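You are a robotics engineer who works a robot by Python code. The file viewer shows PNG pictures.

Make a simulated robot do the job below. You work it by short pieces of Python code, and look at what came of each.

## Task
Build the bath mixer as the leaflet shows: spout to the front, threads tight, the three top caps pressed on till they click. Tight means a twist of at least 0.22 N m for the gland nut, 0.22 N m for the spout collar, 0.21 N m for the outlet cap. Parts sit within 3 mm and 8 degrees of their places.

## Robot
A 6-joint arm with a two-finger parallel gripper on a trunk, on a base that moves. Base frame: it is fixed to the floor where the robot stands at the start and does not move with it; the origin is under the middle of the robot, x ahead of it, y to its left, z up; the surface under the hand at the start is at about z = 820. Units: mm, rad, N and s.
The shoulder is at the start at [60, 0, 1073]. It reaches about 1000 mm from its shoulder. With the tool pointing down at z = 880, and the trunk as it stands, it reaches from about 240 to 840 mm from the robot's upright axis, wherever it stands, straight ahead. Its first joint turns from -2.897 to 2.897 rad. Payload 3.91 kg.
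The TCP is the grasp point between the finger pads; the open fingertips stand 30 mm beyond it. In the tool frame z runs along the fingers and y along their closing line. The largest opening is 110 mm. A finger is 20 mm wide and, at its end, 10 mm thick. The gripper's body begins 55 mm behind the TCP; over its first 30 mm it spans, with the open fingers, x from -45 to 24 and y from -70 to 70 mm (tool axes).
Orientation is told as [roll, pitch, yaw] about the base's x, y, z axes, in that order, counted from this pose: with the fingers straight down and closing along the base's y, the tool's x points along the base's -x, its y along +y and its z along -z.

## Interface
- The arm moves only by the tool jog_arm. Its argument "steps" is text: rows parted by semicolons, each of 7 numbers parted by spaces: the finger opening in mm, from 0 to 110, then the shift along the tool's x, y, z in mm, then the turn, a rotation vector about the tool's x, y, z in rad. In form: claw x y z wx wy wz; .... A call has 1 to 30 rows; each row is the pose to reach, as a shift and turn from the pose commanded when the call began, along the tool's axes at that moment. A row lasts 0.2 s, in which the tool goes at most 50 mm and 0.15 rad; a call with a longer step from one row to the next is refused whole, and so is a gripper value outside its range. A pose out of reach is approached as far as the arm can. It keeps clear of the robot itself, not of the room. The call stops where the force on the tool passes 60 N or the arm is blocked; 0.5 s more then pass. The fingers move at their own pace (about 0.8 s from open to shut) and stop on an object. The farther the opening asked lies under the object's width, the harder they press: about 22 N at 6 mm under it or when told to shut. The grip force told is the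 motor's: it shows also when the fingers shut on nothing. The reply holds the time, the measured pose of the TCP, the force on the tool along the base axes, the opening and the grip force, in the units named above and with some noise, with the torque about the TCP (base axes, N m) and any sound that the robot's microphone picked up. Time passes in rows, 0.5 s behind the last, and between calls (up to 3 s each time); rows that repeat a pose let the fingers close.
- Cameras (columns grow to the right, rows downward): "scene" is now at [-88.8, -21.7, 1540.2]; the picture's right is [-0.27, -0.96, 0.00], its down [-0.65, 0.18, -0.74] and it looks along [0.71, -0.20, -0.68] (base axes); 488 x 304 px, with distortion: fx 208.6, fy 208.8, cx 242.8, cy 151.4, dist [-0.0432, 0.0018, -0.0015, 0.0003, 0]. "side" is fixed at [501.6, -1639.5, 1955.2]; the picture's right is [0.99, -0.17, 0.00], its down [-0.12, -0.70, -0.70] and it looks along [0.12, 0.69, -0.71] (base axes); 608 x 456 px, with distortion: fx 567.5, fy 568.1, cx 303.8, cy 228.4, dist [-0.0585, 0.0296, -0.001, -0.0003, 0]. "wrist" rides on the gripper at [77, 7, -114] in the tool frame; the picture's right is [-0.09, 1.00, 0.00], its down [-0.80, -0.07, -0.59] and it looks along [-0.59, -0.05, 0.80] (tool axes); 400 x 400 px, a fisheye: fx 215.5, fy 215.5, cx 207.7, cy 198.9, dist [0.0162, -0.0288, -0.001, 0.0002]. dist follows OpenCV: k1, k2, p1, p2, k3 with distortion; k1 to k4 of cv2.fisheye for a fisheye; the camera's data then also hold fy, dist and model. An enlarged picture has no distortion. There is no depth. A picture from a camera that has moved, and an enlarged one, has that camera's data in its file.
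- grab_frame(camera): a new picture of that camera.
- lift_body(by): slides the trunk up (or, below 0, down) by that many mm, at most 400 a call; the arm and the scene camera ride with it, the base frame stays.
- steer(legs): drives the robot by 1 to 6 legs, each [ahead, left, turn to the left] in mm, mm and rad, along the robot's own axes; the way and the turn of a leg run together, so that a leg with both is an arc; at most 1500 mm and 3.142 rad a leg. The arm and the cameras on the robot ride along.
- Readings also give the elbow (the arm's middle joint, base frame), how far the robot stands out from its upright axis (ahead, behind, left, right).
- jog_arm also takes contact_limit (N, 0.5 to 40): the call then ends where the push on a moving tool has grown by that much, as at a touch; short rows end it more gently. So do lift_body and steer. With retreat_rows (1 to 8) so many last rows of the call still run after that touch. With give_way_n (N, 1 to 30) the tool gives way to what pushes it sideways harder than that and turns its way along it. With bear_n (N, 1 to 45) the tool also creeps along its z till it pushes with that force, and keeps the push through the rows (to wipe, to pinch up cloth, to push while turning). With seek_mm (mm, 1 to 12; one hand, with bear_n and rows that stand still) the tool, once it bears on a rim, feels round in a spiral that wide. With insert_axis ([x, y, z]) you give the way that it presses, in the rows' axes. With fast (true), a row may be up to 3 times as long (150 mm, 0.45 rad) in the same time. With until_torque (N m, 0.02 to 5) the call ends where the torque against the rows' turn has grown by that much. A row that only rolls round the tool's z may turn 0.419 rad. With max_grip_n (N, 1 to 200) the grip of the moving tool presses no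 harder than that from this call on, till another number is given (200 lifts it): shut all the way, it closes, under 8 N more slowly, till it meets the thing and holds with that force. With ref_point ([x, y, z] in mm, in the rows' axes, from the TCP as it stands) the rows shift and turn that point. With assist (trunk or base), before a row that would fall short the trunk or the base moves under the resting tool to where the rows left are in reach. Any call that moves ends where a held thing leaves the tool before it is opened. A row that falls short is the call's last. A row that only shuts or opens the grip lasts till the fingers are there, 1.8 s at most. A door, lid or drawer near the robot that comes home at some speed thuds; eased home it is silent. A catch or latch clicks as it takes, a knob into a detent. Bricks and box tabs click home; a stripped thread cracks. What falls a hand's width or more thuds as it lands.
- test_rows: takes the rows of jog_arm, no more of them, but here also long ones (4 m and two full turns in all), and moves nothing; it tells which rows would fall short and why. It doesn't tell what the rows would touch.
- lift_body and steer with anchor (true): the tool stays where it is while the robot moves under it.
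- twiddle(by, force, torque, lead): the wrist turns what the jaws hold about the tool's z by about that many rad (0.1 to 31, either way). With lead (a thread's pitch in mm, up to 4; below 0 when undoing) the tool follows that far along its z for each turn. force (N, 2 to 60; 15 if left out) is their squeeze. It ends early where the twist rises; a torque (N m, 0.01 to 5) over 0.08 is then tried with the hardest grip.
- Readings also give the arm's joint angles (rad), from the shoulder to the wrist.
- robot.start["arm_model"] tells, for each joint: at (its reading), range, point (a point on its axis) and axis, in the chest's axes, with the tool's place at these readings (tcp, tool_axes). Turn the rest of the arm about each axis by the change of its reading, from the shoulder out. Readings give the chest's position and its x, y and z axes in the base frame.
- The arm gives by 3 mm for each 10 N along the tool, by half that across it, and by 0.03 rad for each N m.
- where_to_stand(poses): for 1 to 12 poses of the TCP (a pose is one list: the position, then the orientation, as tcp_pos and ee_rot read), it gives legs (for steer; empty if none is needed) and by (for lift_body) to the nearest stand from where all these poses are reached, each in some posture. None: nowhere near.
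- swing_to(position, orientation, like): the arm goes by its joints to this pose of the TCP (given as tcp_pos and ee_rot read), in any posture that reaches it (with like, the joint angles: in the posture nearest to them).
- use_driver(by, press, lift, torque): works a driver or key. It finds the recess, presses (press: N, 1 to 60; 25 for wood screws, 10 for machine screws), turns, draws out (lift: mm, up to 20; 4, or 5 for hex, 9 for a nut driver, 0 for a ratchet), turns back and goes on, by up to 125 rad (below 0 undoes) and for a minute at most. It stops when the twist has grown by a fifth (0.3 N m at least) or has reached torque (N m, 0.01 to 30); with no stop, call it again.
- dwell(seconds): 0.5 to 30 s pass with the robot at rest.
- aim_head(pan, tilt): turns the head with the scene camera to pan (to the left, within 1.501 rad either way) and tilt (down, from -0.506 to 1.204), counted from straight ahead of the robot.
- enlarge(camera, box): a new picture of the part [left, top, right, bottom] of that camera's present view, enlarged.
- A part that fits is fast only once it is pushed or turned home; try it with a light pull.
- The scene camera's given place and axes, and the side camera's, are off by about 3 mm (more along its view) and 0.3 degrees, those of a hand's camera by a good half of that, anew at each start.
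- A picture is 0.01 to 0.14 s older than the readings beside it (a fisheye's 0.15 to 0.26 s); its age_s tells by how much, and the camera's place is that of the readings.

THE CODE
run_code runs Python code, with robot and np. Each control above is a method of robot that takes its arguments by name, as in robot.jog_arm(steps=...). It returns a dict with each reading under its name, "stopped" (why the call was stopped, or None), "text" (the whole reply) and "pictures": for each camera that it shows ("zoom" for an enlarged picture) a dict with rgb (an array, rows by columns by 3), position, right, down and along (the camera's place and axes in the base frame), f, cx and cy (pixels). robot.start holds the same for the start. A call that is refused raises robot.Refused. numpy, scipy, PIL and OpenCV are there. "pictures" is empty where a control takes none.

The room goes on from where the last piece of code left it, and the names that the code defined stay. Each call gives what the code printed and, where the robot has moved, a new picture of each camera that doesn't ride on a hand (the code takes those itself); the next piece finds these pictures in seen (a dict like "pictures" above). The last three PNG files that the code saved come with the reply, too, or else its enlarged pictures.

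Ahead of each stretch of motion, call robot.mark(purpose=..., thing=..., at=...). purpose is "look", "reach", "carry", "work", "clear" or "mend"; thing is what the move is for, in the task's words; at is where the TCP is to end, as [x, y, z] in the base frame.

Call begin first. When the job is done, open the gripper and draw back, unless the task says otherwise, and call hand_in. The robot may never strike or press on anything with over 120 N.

Request:
begin()

```text
The code runs in /workdir/runs/start0.
t: 0.0
tcp_pos: [490.5, 128.7, 1122.9]
ee_rot: [0.002, 0.001, 0.001]
wrist_force: [-0.2, 0.1, -0.2]
moment: [-0.02, 0.0, 0.02]
grip_width: 109.9
finger_force: 0.0
joint angles: [-0.435, 0.391, 0.0, 1.501, 0.0, 1.25, 0.435]
elbow: [167.0, 49.9, 1492.5]
trunk travel left (down, up): [-488.0, 52.0]
robot x, y, heading: [-1.4, 1.1, -0.002]
stands out: [538.0, 280.0, 280.0, 280.0]
chest position: [0.7, 0.9, 1072.8]
chest axes: [[1.0, 0.0, -0.0007], [0.0, 1.0, -0.0005], [0.0007, 0.0005, 1.0]]
head pan, tilt: [-0.274, 0.744]
at 0 s; pictures: scene, side
```

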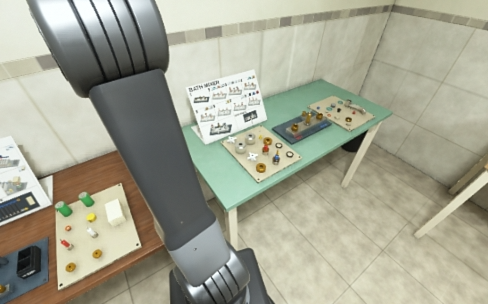

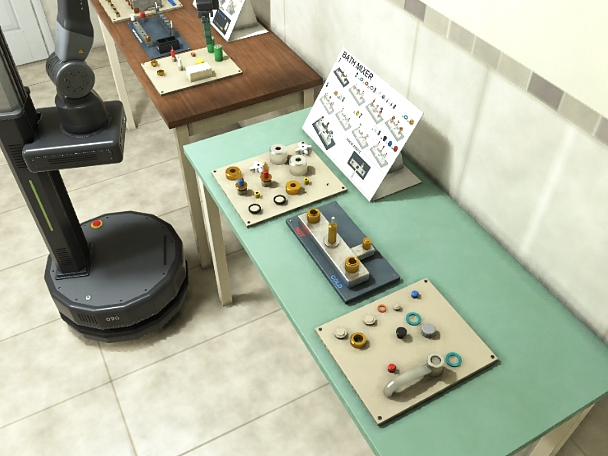

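```python
from PIL import Image
import cv2, json
print(robot.start.keys())
print(robot.start['arm_model'])
def save(p,name,scale=1):
    im=Image.fromarray(np.asarray(p['rgb']).astype(np.uint8))
    if scale!=1: im=im.resize((int(im.width*scale),int(im.height*scale)),Image.LANCZOS)
    im.save(name)
r=robot.enlarge(camera='side',box=[295,40,435,210]); z=r['pictures']['zoom']; print(z['rgb'].shape,{k:v for k,v in z.items() if k!='rgb'}); save(z,'a.png')
r=robot.enlarge(camera='scene',box=[180,62,275,150]); z=r['pictures']['zoom']; print(z['rgb'].shape); save(z,'b.png')
```

```text
dict_keys(['stopped', 'text', 't', 'tcp_pos', 'ee_rot', 'wrist_force', 'moment', 'grip_width', 'finger_force', 'joint angles', 'elbow', 'trunk travel left (down, up)', 'robot x, y, heading', 'stands out', 'chest position', 'chest axes', 'head pan, tilt', 'pictures', 'arm_model'])
{'at': [-0.43529, 0.39026, 0.0, 1.50116, 0.0, 1.25018, 0.43529], 'range': [[-2.86234, 2.86234], [-1.46608, 2.05949], [0.0, 0.0], [0.03491, 2.6529], [-2.86234, 2.86234], [-2.00713, 2.00713], [-3.00197, 3.00197]], 'point': [[59.3, -0.4, -179.8], [59.2, -0.5, 0.2], [103.6, 20.1, 119.5], [165.3, 48.8, 417.0], [250.2, 88.3, 333.3], [488.4, 127.2, 256.4], [488.4, 127.3, 186.4]], 'axis': [[0.0007, 0.0005, -1.0], [-0.4216, 0.9068, 0.0001], [0.0, 0.0, 0.0], [-0.4216, 0.9068, 0.0001], [0.8608, 0.4003, -0.3143], [-0.4217, 0.9068, 0.0001], [0.0008, 0.0005, -1.0]], 'slides': [False, False, False, False, False, False, False], 'tcp': [488.5, 127.3, 51.4], 'tool_axes': [[-1.0, -0.0001, -0.0008], [-0.0001, 1.0, 0.0005], [0.0008, 0.0005, -1.0]]}
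(454, 608, 3) {'position': array([  501.6, -1639.5,  1955.2]), 'right': array([ 0.9851, -0.1718,  0.    ]), 'down': array([-0.1221, -0.6998, -0.7039]), 'along': array([ 0.121 ,  0.6934, -0.7103]), 'f': 1505.4, 'cx': 140.1, 'cy': 503.1, 'age_s': 0.092}
(308, 488, 3)
at 0 s; pictures: a.png, b.png
```

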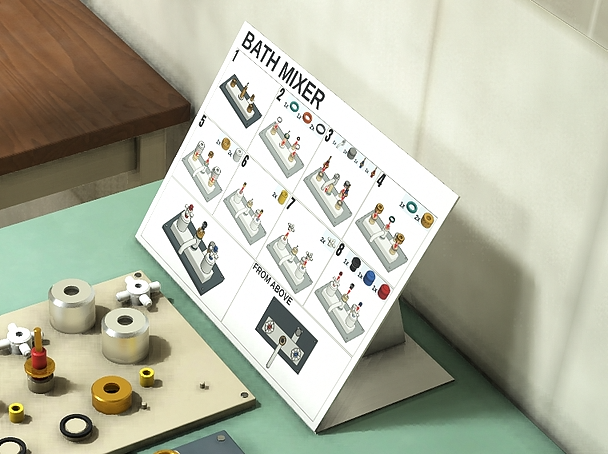

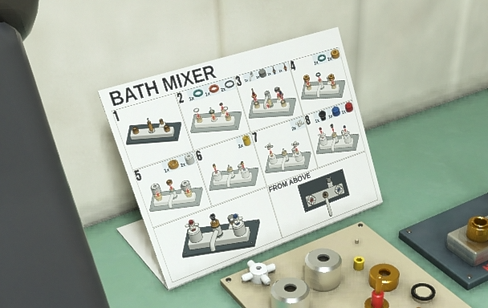

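```python
def zoom(cam,box,name=None,scale=1):
    r=robot.enlarge(camera=cam,box=[float(b) for b in box]); z=r['pictures']['zoom']
    if name: save(z,name,scale)
    return z
zoom('side',[325,50,385,110],'a.png',2);zoom('side',[365,75,425,135],'b.png',2);zoom('side',[310,85,400,165],'c.png',2);
```

```text
at 0 s; pictures: a.png, b.png, c.png
```

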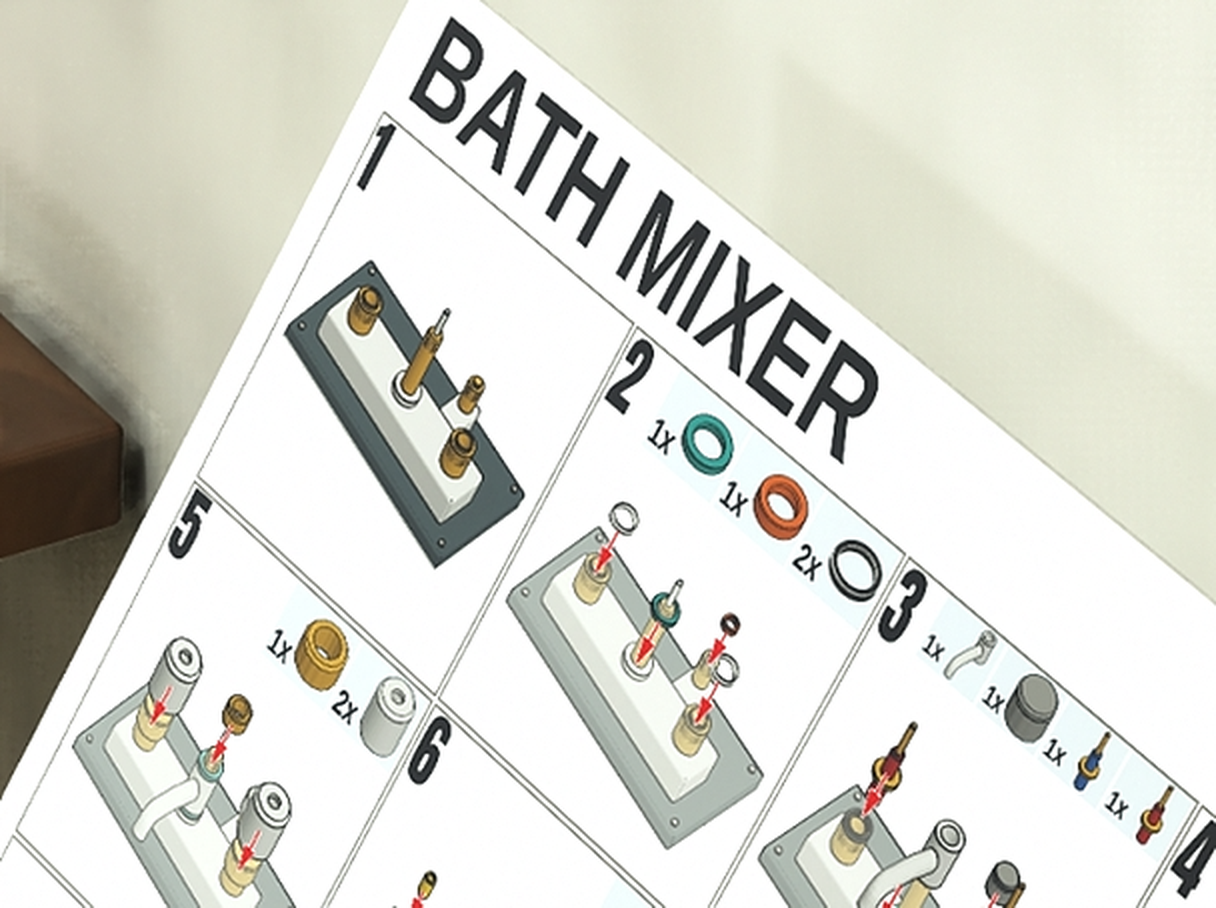

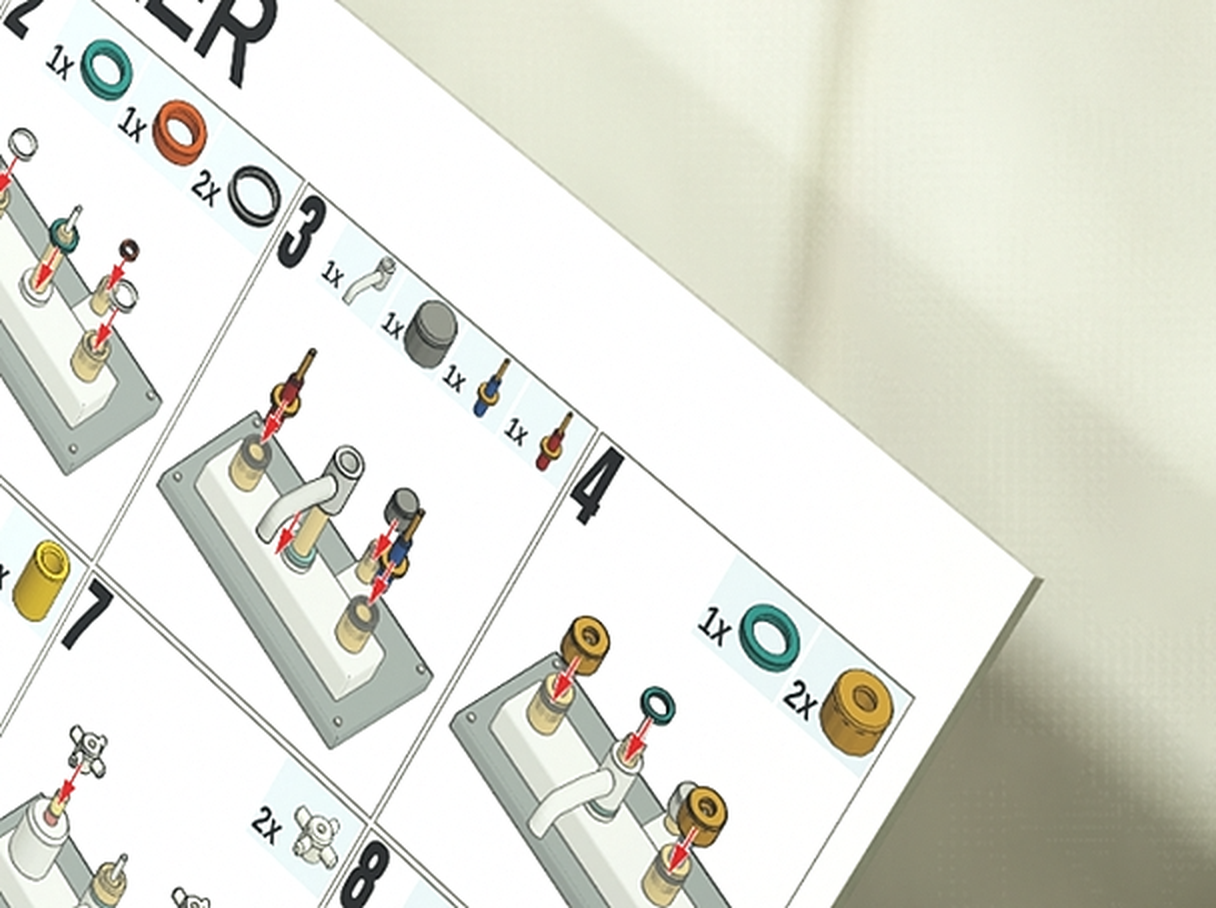

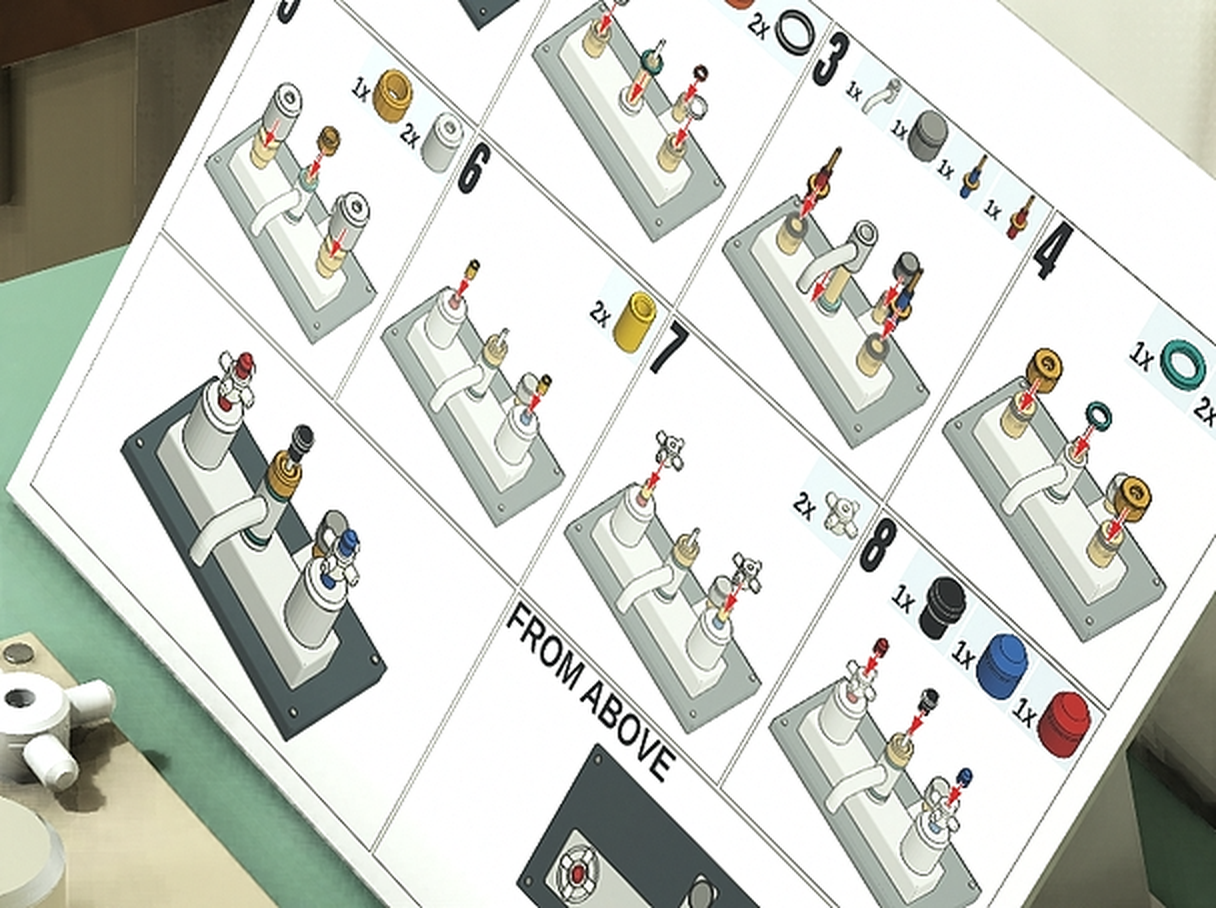

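```python
zoom('side',[210,135,345,235],'a.png',2);zoom('side',[280,195,410,305],'b.png',2);zoom('side',[315,275,505,425],'c.png',2);
```

```text
at 0 s; pictures: a.png, b.png, c.png
```

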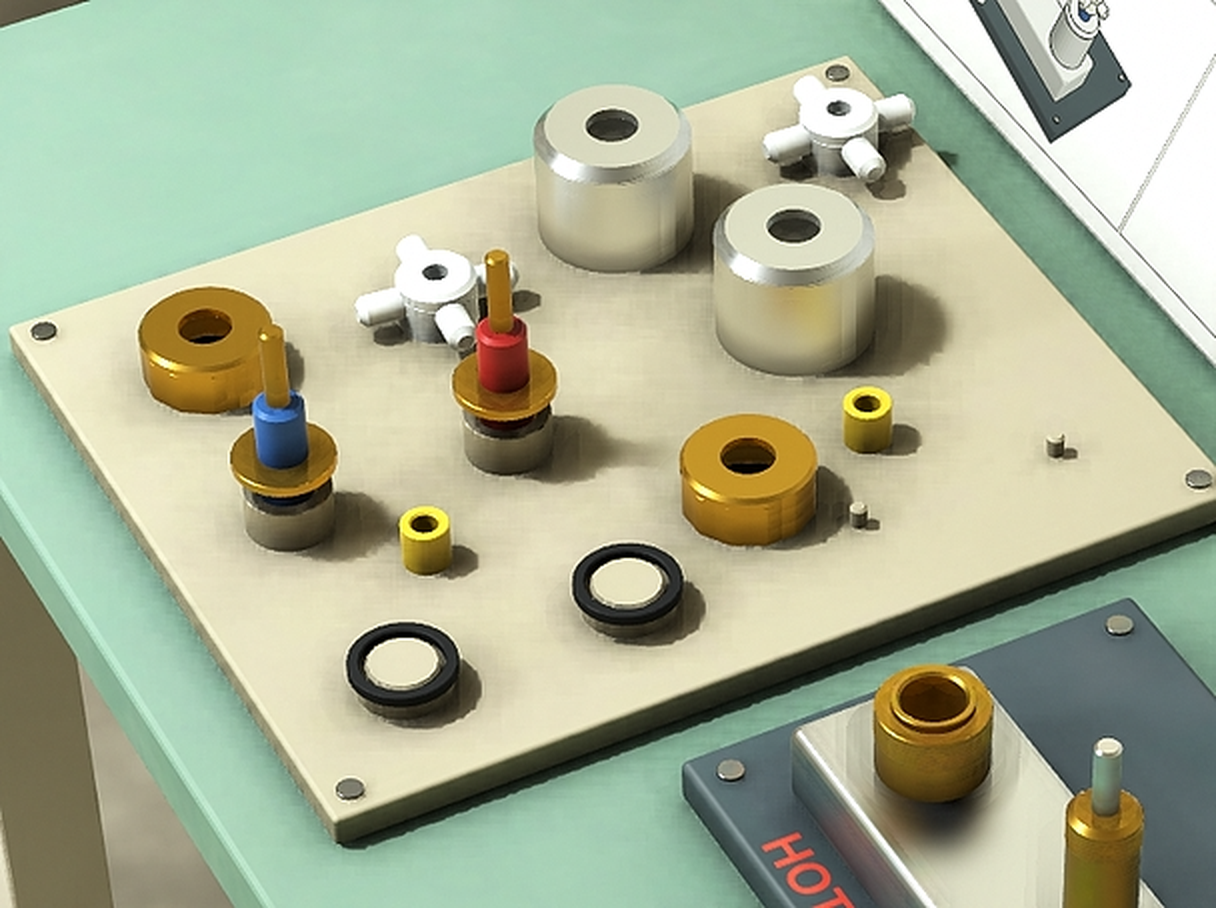

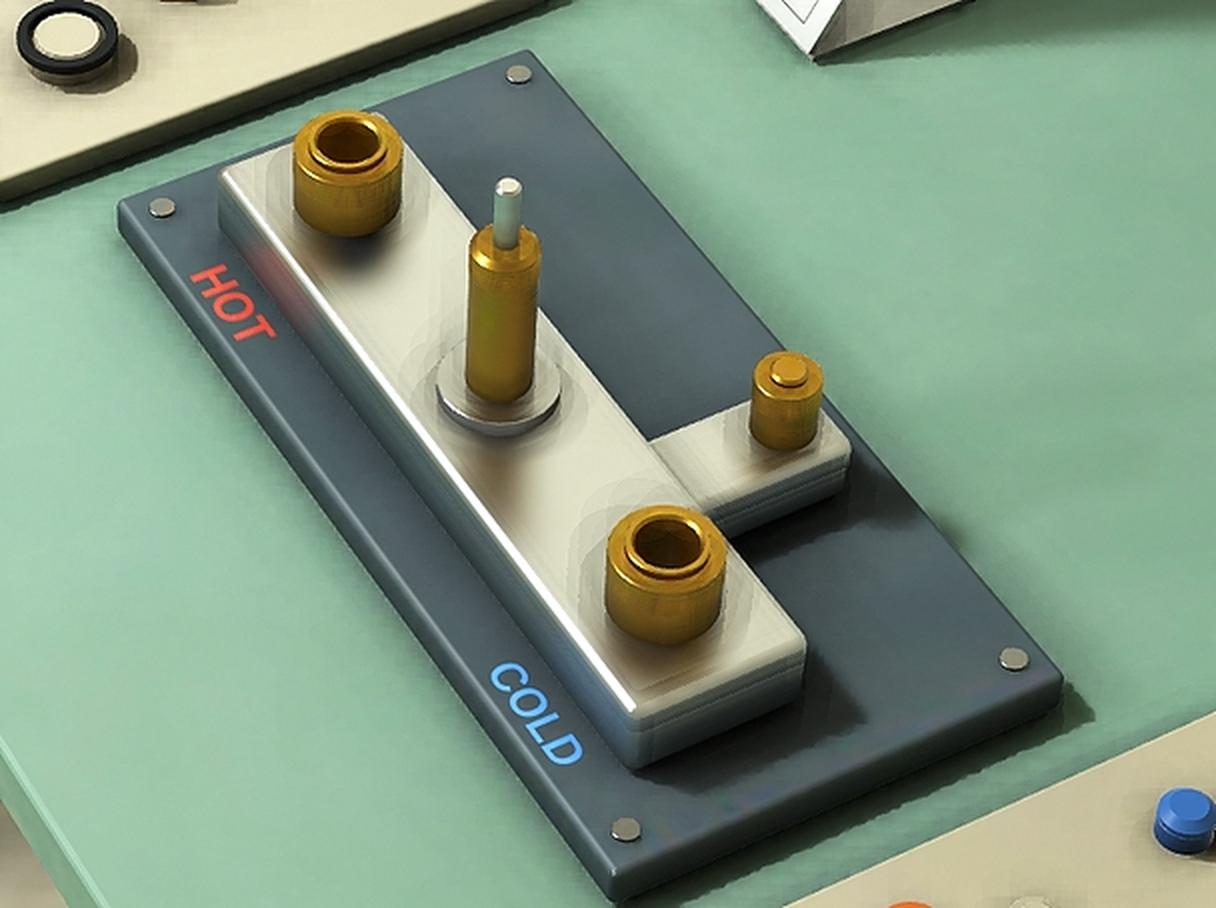

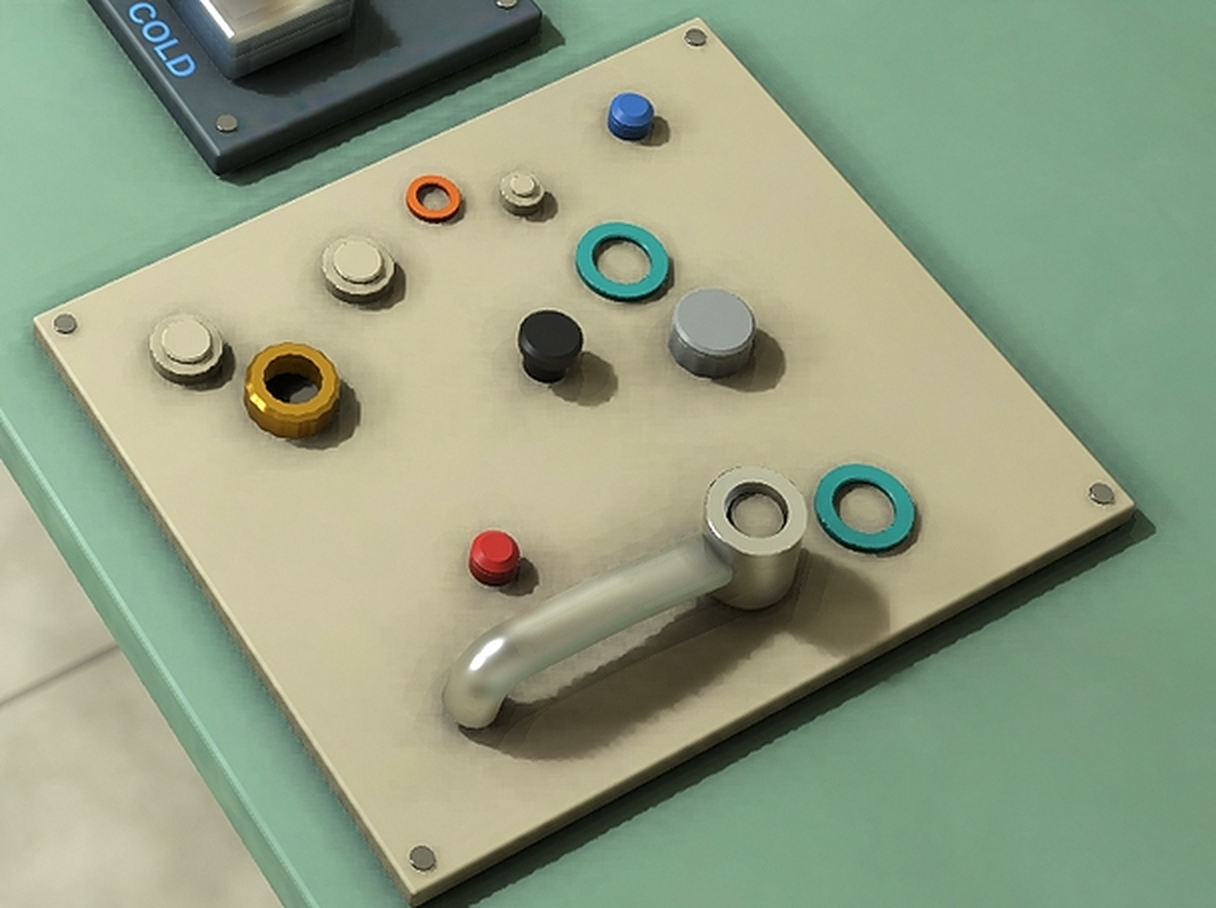

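```python
def ray(p,u,v):
    f=p['f']
    if 'dist' in p and p.get('dist') is not None:
        K=np.array([[f,0,p['cx']],[0,p.get('fy',f),p['cy']],[0,0,1.]]); d=np.array(p['dist'],float)
        pt=np.array([[[u,v]]],float)
        if 'fish' in str(p.get('model','')): x,y=cv2.fisheye.undistortPoints(pt,K,d[:4])[0,0]
        else: x,y=cv2.undistortPoints(pt,K,d)[0,0]
    else: x,y=(u-p['cx'])/f,(v-p['cy'])/f
    d=np.array(p['right'])*x+np.array(p['down'])*y+np.array(p['along'])
    return np.array(p['position'],float),d/np.linalg.norm(d)
def onz(p,u,v,z):
    o,d=ray(p,u,v); return o+d*(z-o[2])/d[2]
def proj(p,X):
    X=np.atleast_2d(np.array(X,float))-np.array(p['position'])
    c=np.stack([X@np.array(p['right']),X@np.array(p['down']),X@np.array(p['along'])],1)
    f=p['f']
    if 'dist' in p and p.get('dist') is not None:
        K=np.array([[f,0,p['cx']],[0,p.get('fy',f),p['cy']],[0,0,1.]]); d=np.array(p['dist'],float)
        if 'fish' in str(p.get('model','')): return cv2.fisheye.projectPoints(c[None],np.zeros(3),np.zeros(3),K,d[:4])[0][0]
        return cv2.projectPoints(c,np.zeros(3),np.zeros(3),K,d)[0][:,0]
    return np.stack([c[:,0]/c[:,2]*f+p['cx'],c[:,1]/c[:,2]*f+p['cy']],1)
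def tri(rays):
    A=np.zeros((3,3));b=np.zeros(3)
    for o,d in rays:
        M=np.eye(3)-np.outer(d,d);A+=M;b+=M@o
    X=np.linalg.solve(A,b)
    return X,[float(np.linalg.norm(np.cross(X-o,d))) for o,d in rays]
np.set_printoptions(precision=2,suppress=True,linewidth=150)
print({k:v for k,v in robot.start['pictures']['scene'].items() if k!='rgb'})
sA=zoom('side',[210,135,345,235]);sB=zoom('side',[280,195,410,305]);sC=zoom('side',[315,275,505,425])
c1=zoom('scene',[218,122,308,186],'a.png',2); c2=zoom('scene',[268,92,378,148],'b.png',2)
```

```text
{'position': array([ -88.8,  -21.7, 1540.2]), 'right': array([-0.27, -0.96,  0.  ]), 'down': array([-0.65,  0.18, -0.74]), 'along': array([ 0.71, -0.2 , -0.68]), 'f': 208.6, 'cx': 242.8, 'cy': 151.4, 'fy': 208.8, 'dist': array([-0.04,  0.  , -0.  ,  0.  ,  0.  ]), 'model': 'radial', 'age_s': 0.039}
at 0 s; pictures: a.png, b.png
```

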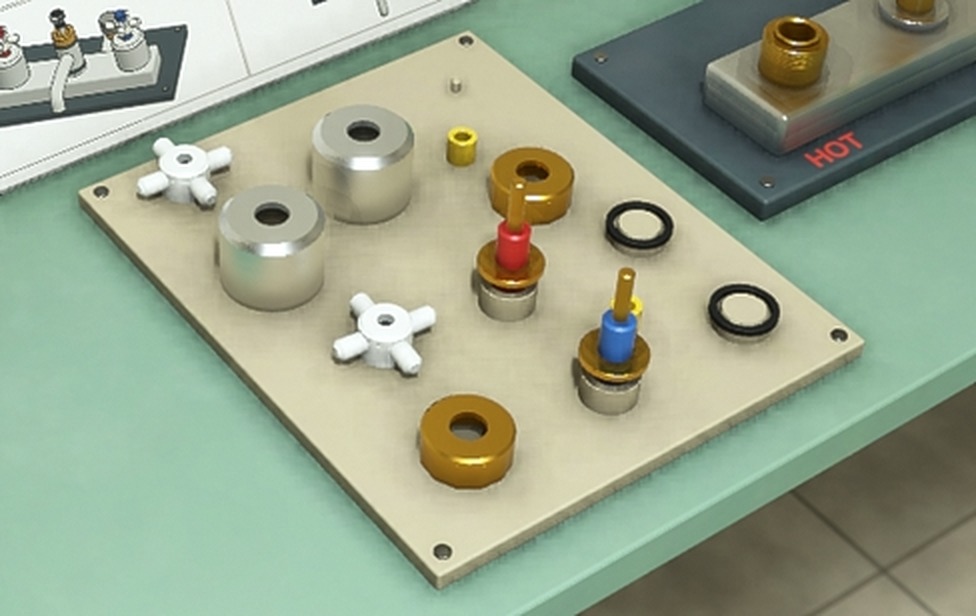

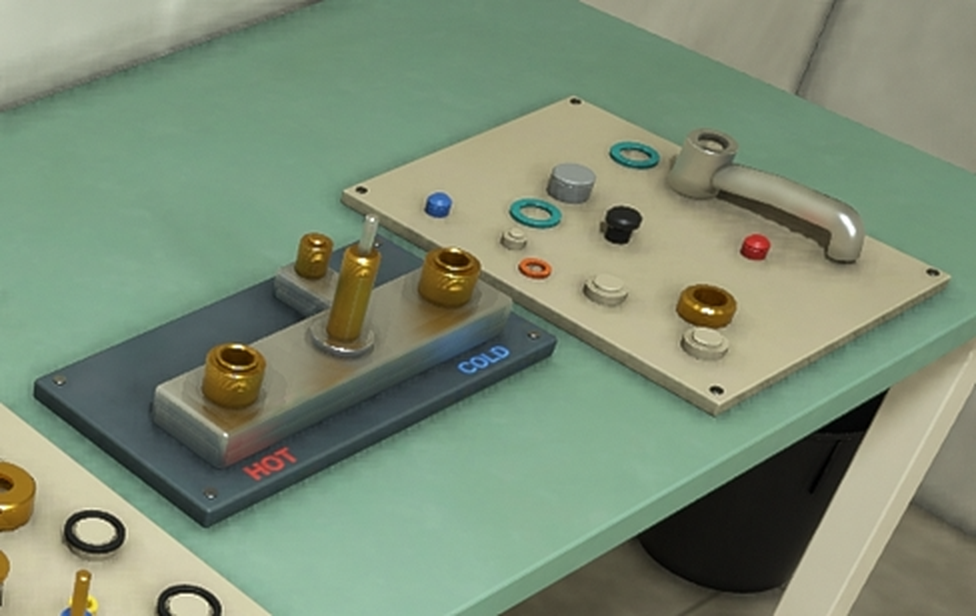

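```python
def R2(p,u,v,s=2): return ray(p,(u+0.5)/s-0.5,(v+0.5)/s-0.5)
pairs={
'A_fl':((sA,43,330),(c1,442,551)),'A_bl':((sA,838,72),(c1,100,191)),'A_br':((sA,1198,479),(c1,465,40)),'A_fr':((sA,349,789),(c1,839,335)),
'F_fl':((sB,162,207),(c2,210,494)),'F_bl':((sB,518,74),(c2,59,381)),'F_fr':((sB,625,829),(c2,533,336)),
'hot':((sB,348,141),(c2,235,354)),'cold':((sB,667,541),(c2,452,258)),'pin':((sB,508,185),(c2,372,217)),'out':((sB,789,368),(c2,316,238)),
'B_fl':((sC,64,323),(c2,716,390)),'B_bl':((sC,695,37),(c2,361,190)),'B_br':((sC,1101,493),(c2,575,101)),'B_fr':((sC,422,857),(c2,933,272)),
'spout':((sC,756,508),(c2,711,139)),'blackcap':((sC,550,333),(c2,623,215)),'redtip':((sA,497,256),(c1,518,186)),'bluetip':((sA,270,331),(c1,627,272)),
'sh1':((sA,612,124),(c1,272,213)),'sh2':((sA,794,226),(c1,363,131)),
}
P0={}
for k,v in pairs.items():
    X,e=tri([R2(*a) for a in v]);P0[k]=X;print(k,X,np.round(e,1))
S=robot.start['pictures']['side']
for nm,uv in dict(fl=(184,146),f2=(376,452),bl=(314,108),br=(607,335)).items(): print(nm,onz(S,*uv,P0['A_fl'][2]-10))
```

```text
A_fl [ 462.83 -247.28  829.74] [0.8 0.8]
A_bl [ 758.49 -148.2   828.75] [1. 1.]
A_br [ 838.97 -390.26  828.22] [0.7 0.7]
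A_fr [ 543.54 -489.11  828.88] [0.6 0.6]
F_fl [ 662.27 -504.87  831.78] [1.1 1.1]
F_bl [ 796.6  -460.04  831.48] [1.2 1.2]
F_fr [ 758.79 -792.9   830.13] [0.8 0.8]
hot [ 720.62 -540.63  888.37] [0.2 0.2]
cold [ 783.73 -729.82  887.23] [0.1 0.1]
pin [ 751.44 -635.83  953.01] [0.7 0.7]
out [ 839.89 -660.5   881.14] [0.6 0.6]
B_fl [ 673.77 -877.55  827.21] [0.2 0.2]
B_bl [ 969.34 -779.57  826.58] [0.5 0.5]
B_br [ 1051.11 -1021.88   825.5 ] [0.3 0.3]
B_fr [  755.23 -1120.2    826.1 ] [0.2 0.2]
spout [  904.02 -1027.92   866.75] [0.7 0.7]
blackcap [ 857.86 -927.16  845.02] [0.1 0.1]
redtip [ 613.11 -333.25  908.34] [1.7 1.7]
bluetip [ 537.17 -359.73  910.01] [0.9 0.9]
sh1 [ 665.95 -221.92  872.23] [1.1 1.1]
sh2 [ 719.2  -287.34  871.24] [1. 1.]
fl [371.1  -86.27 819.74]
f2 [  729.88 -1189.01   819.74]
bl [835.03  58.97 819.74]
br [ 1352.43 -1012.94   819.74]
at 0 s; pictures: none, as the robot has not moved
```

```python
r=robot.grab_frame(camera='wrist'); W0=r['pictures']['wrist']; save(W0,'a.png',2); print({k:(v if k!='rgb' else 0) for k,v in W0.items()})
zoom('side',[150,0,270,90],'b.png',2)
zoom('side',[0,0,220,350],'c.png',2)
S0=robot.start['pictures']['scene']
print(onz(S0,418,235,0),onz(S0,345,186,0),onz(S0,233,252,0),onz(S,226,303,0))
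```

```text
{'position': array([ 413.3,  136.6, 1238.6]), 'right': array([0.09, 1.  , 0.  ]), 'down': array([ 0.8 , -0.07,  0.59]), 'along': array([ 0.59, -0.05, -0.8 ]), 'f': 215.5, 'cx': 207.7, 'cy': 198.9, 'fy': 215.5, 'dist': array([ 0.02, -0.03, -0.  ,  0.  ]), 'model': 'fisheye', 'age_s': 0.227, 'rgb': 0}
[  223.77 -1531.36     0.  ] [  806.29 -1264.64     0.  ] [ 510.84 -117.44    0.  ] [ 427.53 -117.95    0.  ]
at 0 s; pictures: a.png, b.png, c.png
```

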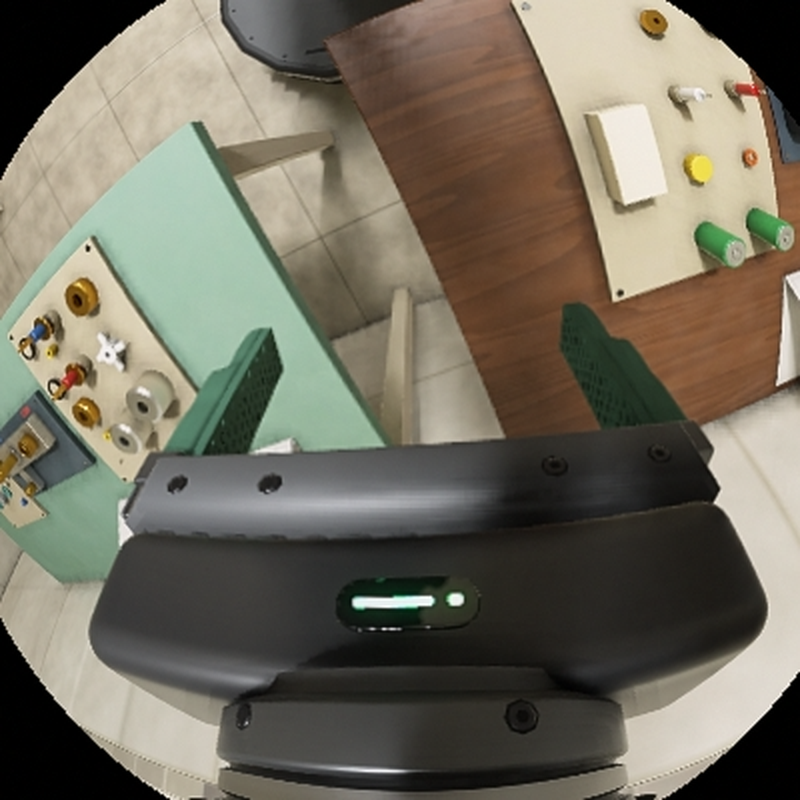

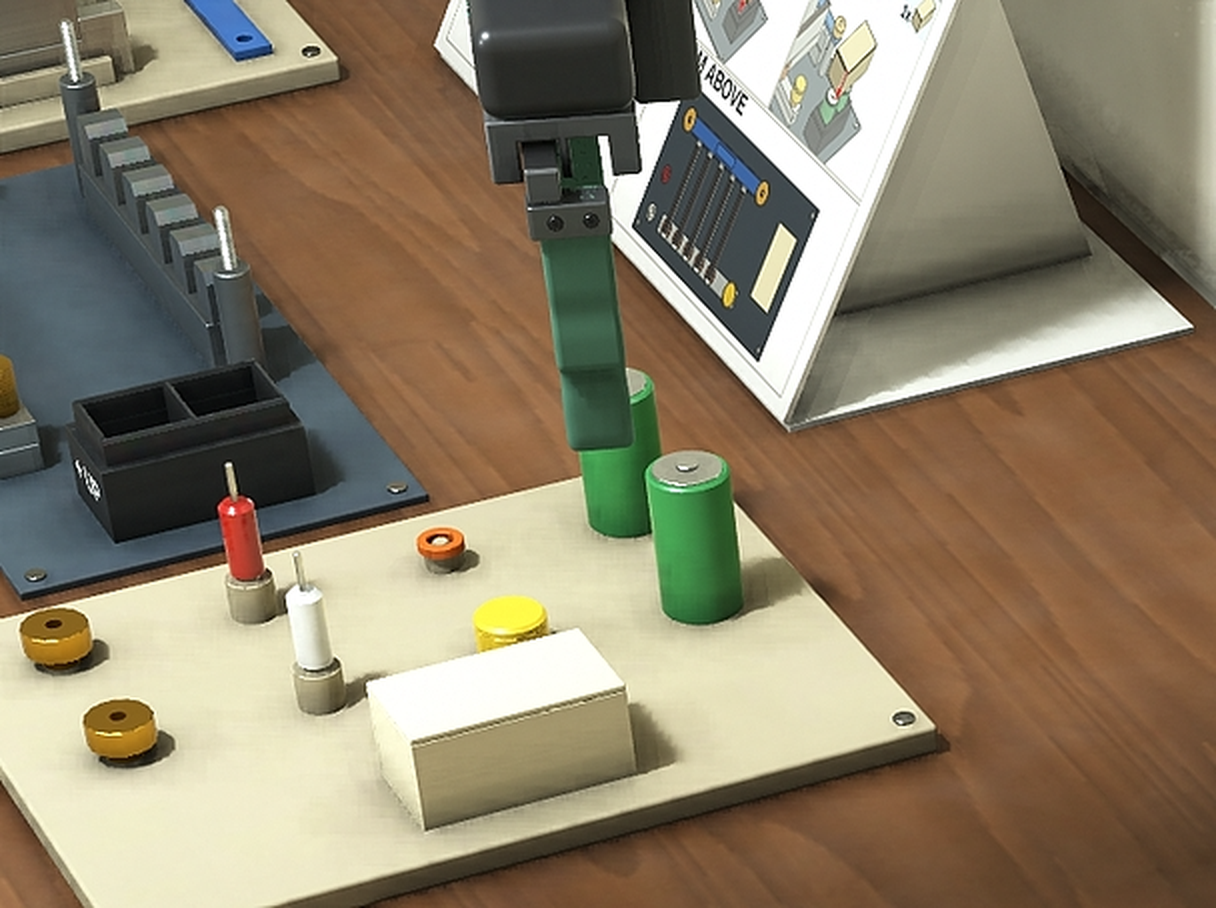

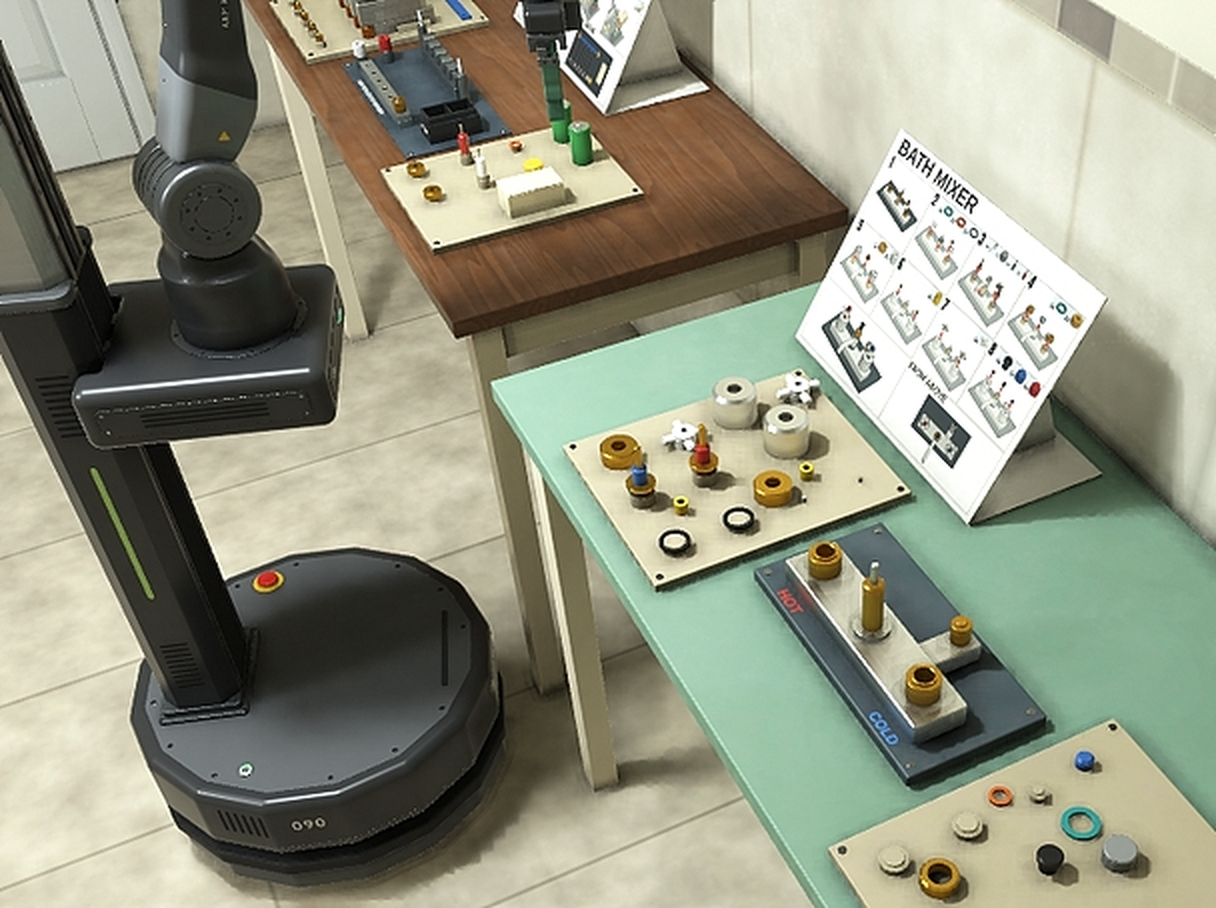

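```python
H=0.322
ea=np.array([np.cos(H),np.sin(H),0]);el=np.array([-np.sin(H),np.cos(H),0]);ez=np.array([0,0,1.])
O=np.array([751.6,-635.5,0])
goal=O-520*ea
x,y,h=robot.start['robot x, y, heading']
th=H-h
d=np.array([[np.cos(h),np.sin(h)],[-np.sin(h),np.cos(h)]])@(goal[:2]-[x,y])
V=np.array([[np.sin(th)/th,-(1-np.cos(th))/th],[(1-np.cos(th))/th,np.sin(th)/th]])
v=np.linalg.solve(V,d);print(goal,v,th)
tcp_end=goal+490*ea+128*el+1123*ez
robot.mark(purpose='reach',thing='bath mixer parts on the green table',at=tcp_end.tolist())
r=robot.steer(legs=[[float(v[0]),float(v[1]),float(th)]])
print(r['text'])
```

```text
[ 258.33 -800.06    0.  ] [ 129.33 -835.96] 0.324
t: 4.7
tcp_pos: [689.1, -536.6, 1122.8]
ee_rot: [-0.001, 0.001, 0.329]
wrist_force: [-0.2, 0.0, 1.1]
moment: [0.01, -0.03, -0.01]
grip_width: 109.9
finger_force: 0.1
joint angles: [-0.436, 0.391, 0.0, 1.501, 0.0, 1.251, 0.436]
elbow: [406.7, -714.6, 1489.1]
trunk travel left (down, up): [-488.0, 52.0]
robot x, y, heading: [265.3, -821.4, 0.328]
stands out: [538.0, 280.0, 280.0, 280.0]
chest position: [266.7, -814.4, 1072.9]
chest axes: [[0.9467, 0.3221, -0.0008], [-0.3221, 0.9467, -0.0006], [0.0006, 0.0009, 1.0]]
head pan, tilt: [-0.274, 0.744]
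at 5 s; pictures: scene, side
```

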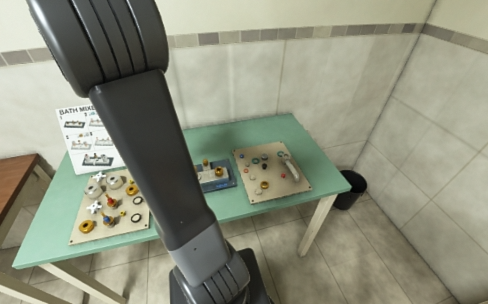

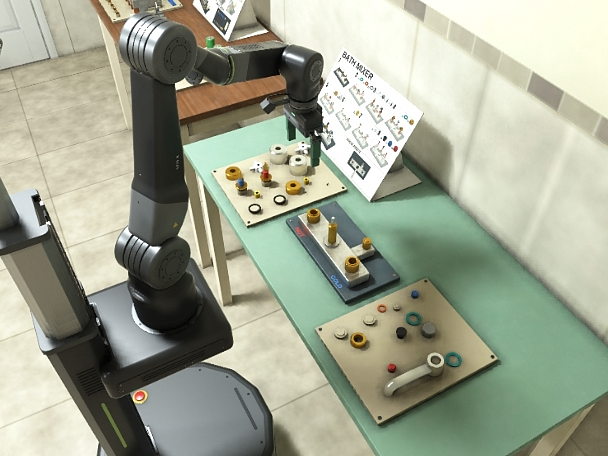

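```python
np.set_printoptions(precision=3,suppress=True,linewidth=150)
for i in range(3):
    r=robot.grab_frame(camera='wrist'); W1=r['pictures']['wrist']
    print([k for k in r.keys()] if i==0 else '', W1['position'],W1['right'],W1['down'],W1['along'])
print(r['text'])
save(W1,'a.png',2)
z=zoom('wrist',[120,70,290,200],'b.png',2);print(z['rgb'].shape,{k:v for k,v in z.items() if k!='rgb'})
z=zoom('scene',[50,100,130,180],'c.png',2)
```

```text
['stopped', 'text', 'taken', 'pictures'] [ 614.7 -553.3 1238.8] [-0.238  0.971 -0.002] [0.781 0.193 0.594] [ 0.577  0.14  -0.805]
 [ 614.7 -553.3 1238.8] [-0.238  0.971 -0.002] [0.781 0.193 0.594] [ 0.577  0.14  -0.805]
 [ 614.7 -553.3 1238.8] [-0.238  0.971 -0.002] [0.781 0.193 0.594] [ 0.577  0.14  -0.805]
taken
(400, 400, 3) {'position': array([ 614.7, -553.3, 1238.8]), 'right': array([-0.238,  0.971, -0.002]), 'down': array([0.781, 0.193, 0.594]), 'along': array([ 0.577,  0.14 , -0.805]), 'f': 417.4, 'cx': 207.1, 'cy': 350.8, 'age_s': 0.232}
at 5 s; pictures: a.png, b.png, c.png
```

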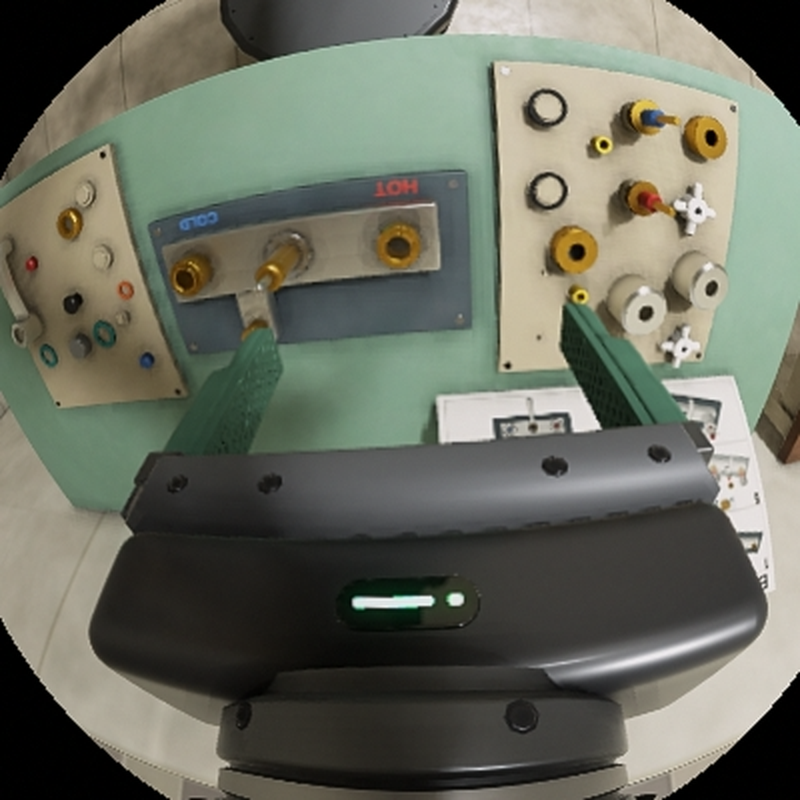

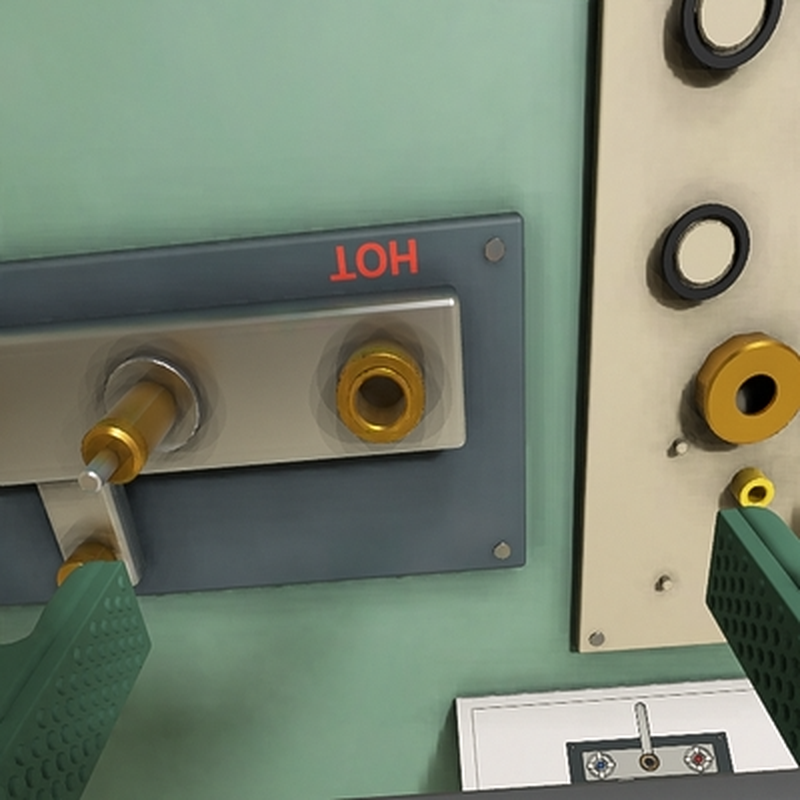

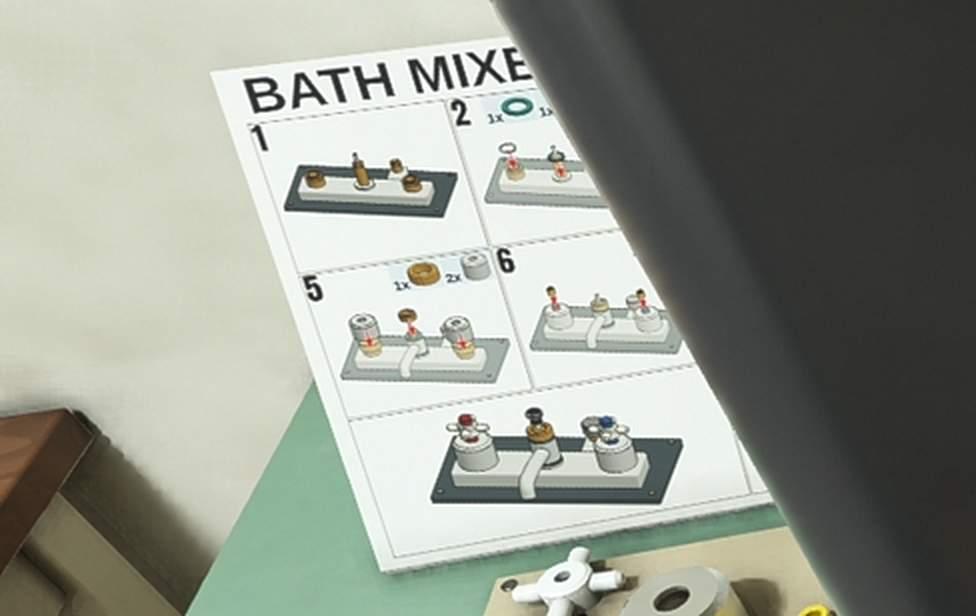

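```python
from scipy.ndimage import map_coordinates, gaussian_filter
from scipy.optimize import least_squares
from scipy.spatial.transform import Rotation as Rot
RT=np.stack([ea,el,ez],1)
def T2B(p): return np.asarray(p,float)@RT.T+O
def B2T(p): return (np.asarray(p,float)-O)@RT
RAW={}
def raw(cam):
    RAW[cam]=robot.grab_frame(camera=cam)['pictures'][cam]; RAW[cam]['cam']=cam; return RAW[cam]
def look(cam,c,half,name=None,fresh=False):
    if fresh or cam not in RAW: raw(cam)
    p=RAW[cam]; c=np.array(c,float)
    X=T2B(c); d=X-p['position']; dist=np.linalg.norm(d); d/=dist
    e1=np.cross(d,p['down']);e1/=np.linalg.norm(e1);e2=np.cross(d,e1)
    uv=proj(p,[X+half*e1,X-half*e1,X+half*e2,X-half*e2])
    Hh,Ww=p['rgb'].shape[:2]
    box=[max(0,uv[:,0].min()),max(0,uv[:,1].min()),min(Ww,uv[:,0].max()),min(Hh,uv[:,1].max())]
    z=zoom(cam,box); z['cam']=cam
    if name: save(z,name,2)
    return z
def samp(p,Xt,img=None):
    sh=Xt.shape[:-1]; uv=proj(p,T2B(Xt.reshape(-1,3)))
    img=np.asarray(p['rgb'],float) if img is None else img
    out=np.stack([map_coordinates(img[...,k],[uv[:,1],uv[:,0]],order=1,cval=0) for k in range(3)],-1)
    return out.reshape(*sh,3)
def topview(p,c,half,n=600,grid=10,circles=()):
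    # up = ahead, left = left
    s=np.linspace(half,-half,n); A,L=np.meshgrid(s,s,indexing='ij')
    im=samp(p,np.stack([A+c[0],L+c[1],0*A+c[2]],-1)).clip(0,255).astype(np.uint8).copy()
    k=(n-1)/(2*half)
    if grid:
        for g in np.arange(np.ceil((c[0]-half)/grid)*grid,c[0]+half,grid):
            y=int(round((c[0]+half-g)*k)); cv2.line(im,(0,y),(8,y),(255,0,0),1); cv2.putText(im,'%g'%g,(10,y+4),0,0.4,(255,0,0),1)
        for g in np.arange(np.ceil((c[1]-half)/grid)*grid,c[1]+half,grid):
            x=int(round((c[1]+half-g)*k)); cv2.line(im,(x,0),(x,8),(255,0,0),1); cv2.putText(im,'%g'%g,(x-12,20),0,0.4,(255,0,0),1)
    return im
def circ(c,r,ang): return np.stack([c[0]+r*np.cos(ang),c[1]+r*np.sin(ang),c[2]+0*ang],-1)
def overlay(p,circles=(),pts=(),s=2,dots=72):
    im=cv2.resize(np.asarray(p['rgb']).astype(np.uint8),None,fx=s,fy=s,interpolation=cv2.INTER_CUBIC)
    for c,r in circles:
        for u,v in (proj(p,T2B(circ(c,r,np.linspace(0,2*np.pi,dots,endpoint=False))))+0.5)*s-0.5: cv2.circle(im,(int(round(u)),int(round(v))),1,(255,0,255),-1)
    for q in pts:
        u,v=(proj(p,T2B(q))[0]+0.5)*s-0.5; cv2.drawMarker(im,(int(round(u)),int(round(v))),(255,0,0),0,10,1)
    return im
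def sv(ims,name,cols=None):
    if not isinstance(ims,list): ims=[ims]
    cols=cols or len(ims); h=max(i.shape[0] for i in ims); w=max(i.shape[1] for i in ims); rows=-(-len(ims)//cols)
    o=np.zeros((h*rows,w*cols,3),np.uint8)
    for k,i in enumerate(ims): o[k//cols*h:k//cols*h+i.shape[0],k%cols*w:k%cols*w+i.shape[1]]=i
    Image.fromarray(o).save(name)
for k in P0: print(k,B2T(P0[k]).round(1))
raw('side');raw('scene');raw('wrist')
zs=[look('side',c,50) for c in ([0,100,875],[0,0,910],[0,-100,875],[76,-50,870])]
sv([overlay(z,s=1) for z in zs],'a.png',2)
print([z['f'] for z in zs])
```

```text
A_fl [-151.1  459.6  829.7]
A_bl [160.8 460.1 828.8]
A_br [160.5 205.  828.2]
A_fr [-151.   204.7  828.9]
F_fl [-43.4 152.2 831.8]
F_bl [ 98.2 152.2 831.5]
F_fr [ -43.  -151.6  830.1]
hot [  0.6  99.8 888.4]
cold [  0.6 -99.6 887.2]
pin [ -0.3  -0.3 953. ]
out [ 75.8 -51.7 881.1]
B_fl [-150.4 -205.   827.2]
B_bl [ 161.  -205.6  826.6]
B_br [ 161.8 -461.3  825.5]
B_fr [-149.9 -460.9  826.1]
spout [  20.4 -420.5  866.7]
blackcap [   8.5 -310.3  845. ]
redtip [-35.7 330.5 908.3]
bluetip [-116.1  329.5  910. ]
sh1 [ 49.6 419.4 872.2]
sh2 [ 79.4 340.5 871.2]
[7051.1, 6688.8, 6480.6, 6761.2]
at 5 s; pictures: a.png
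```

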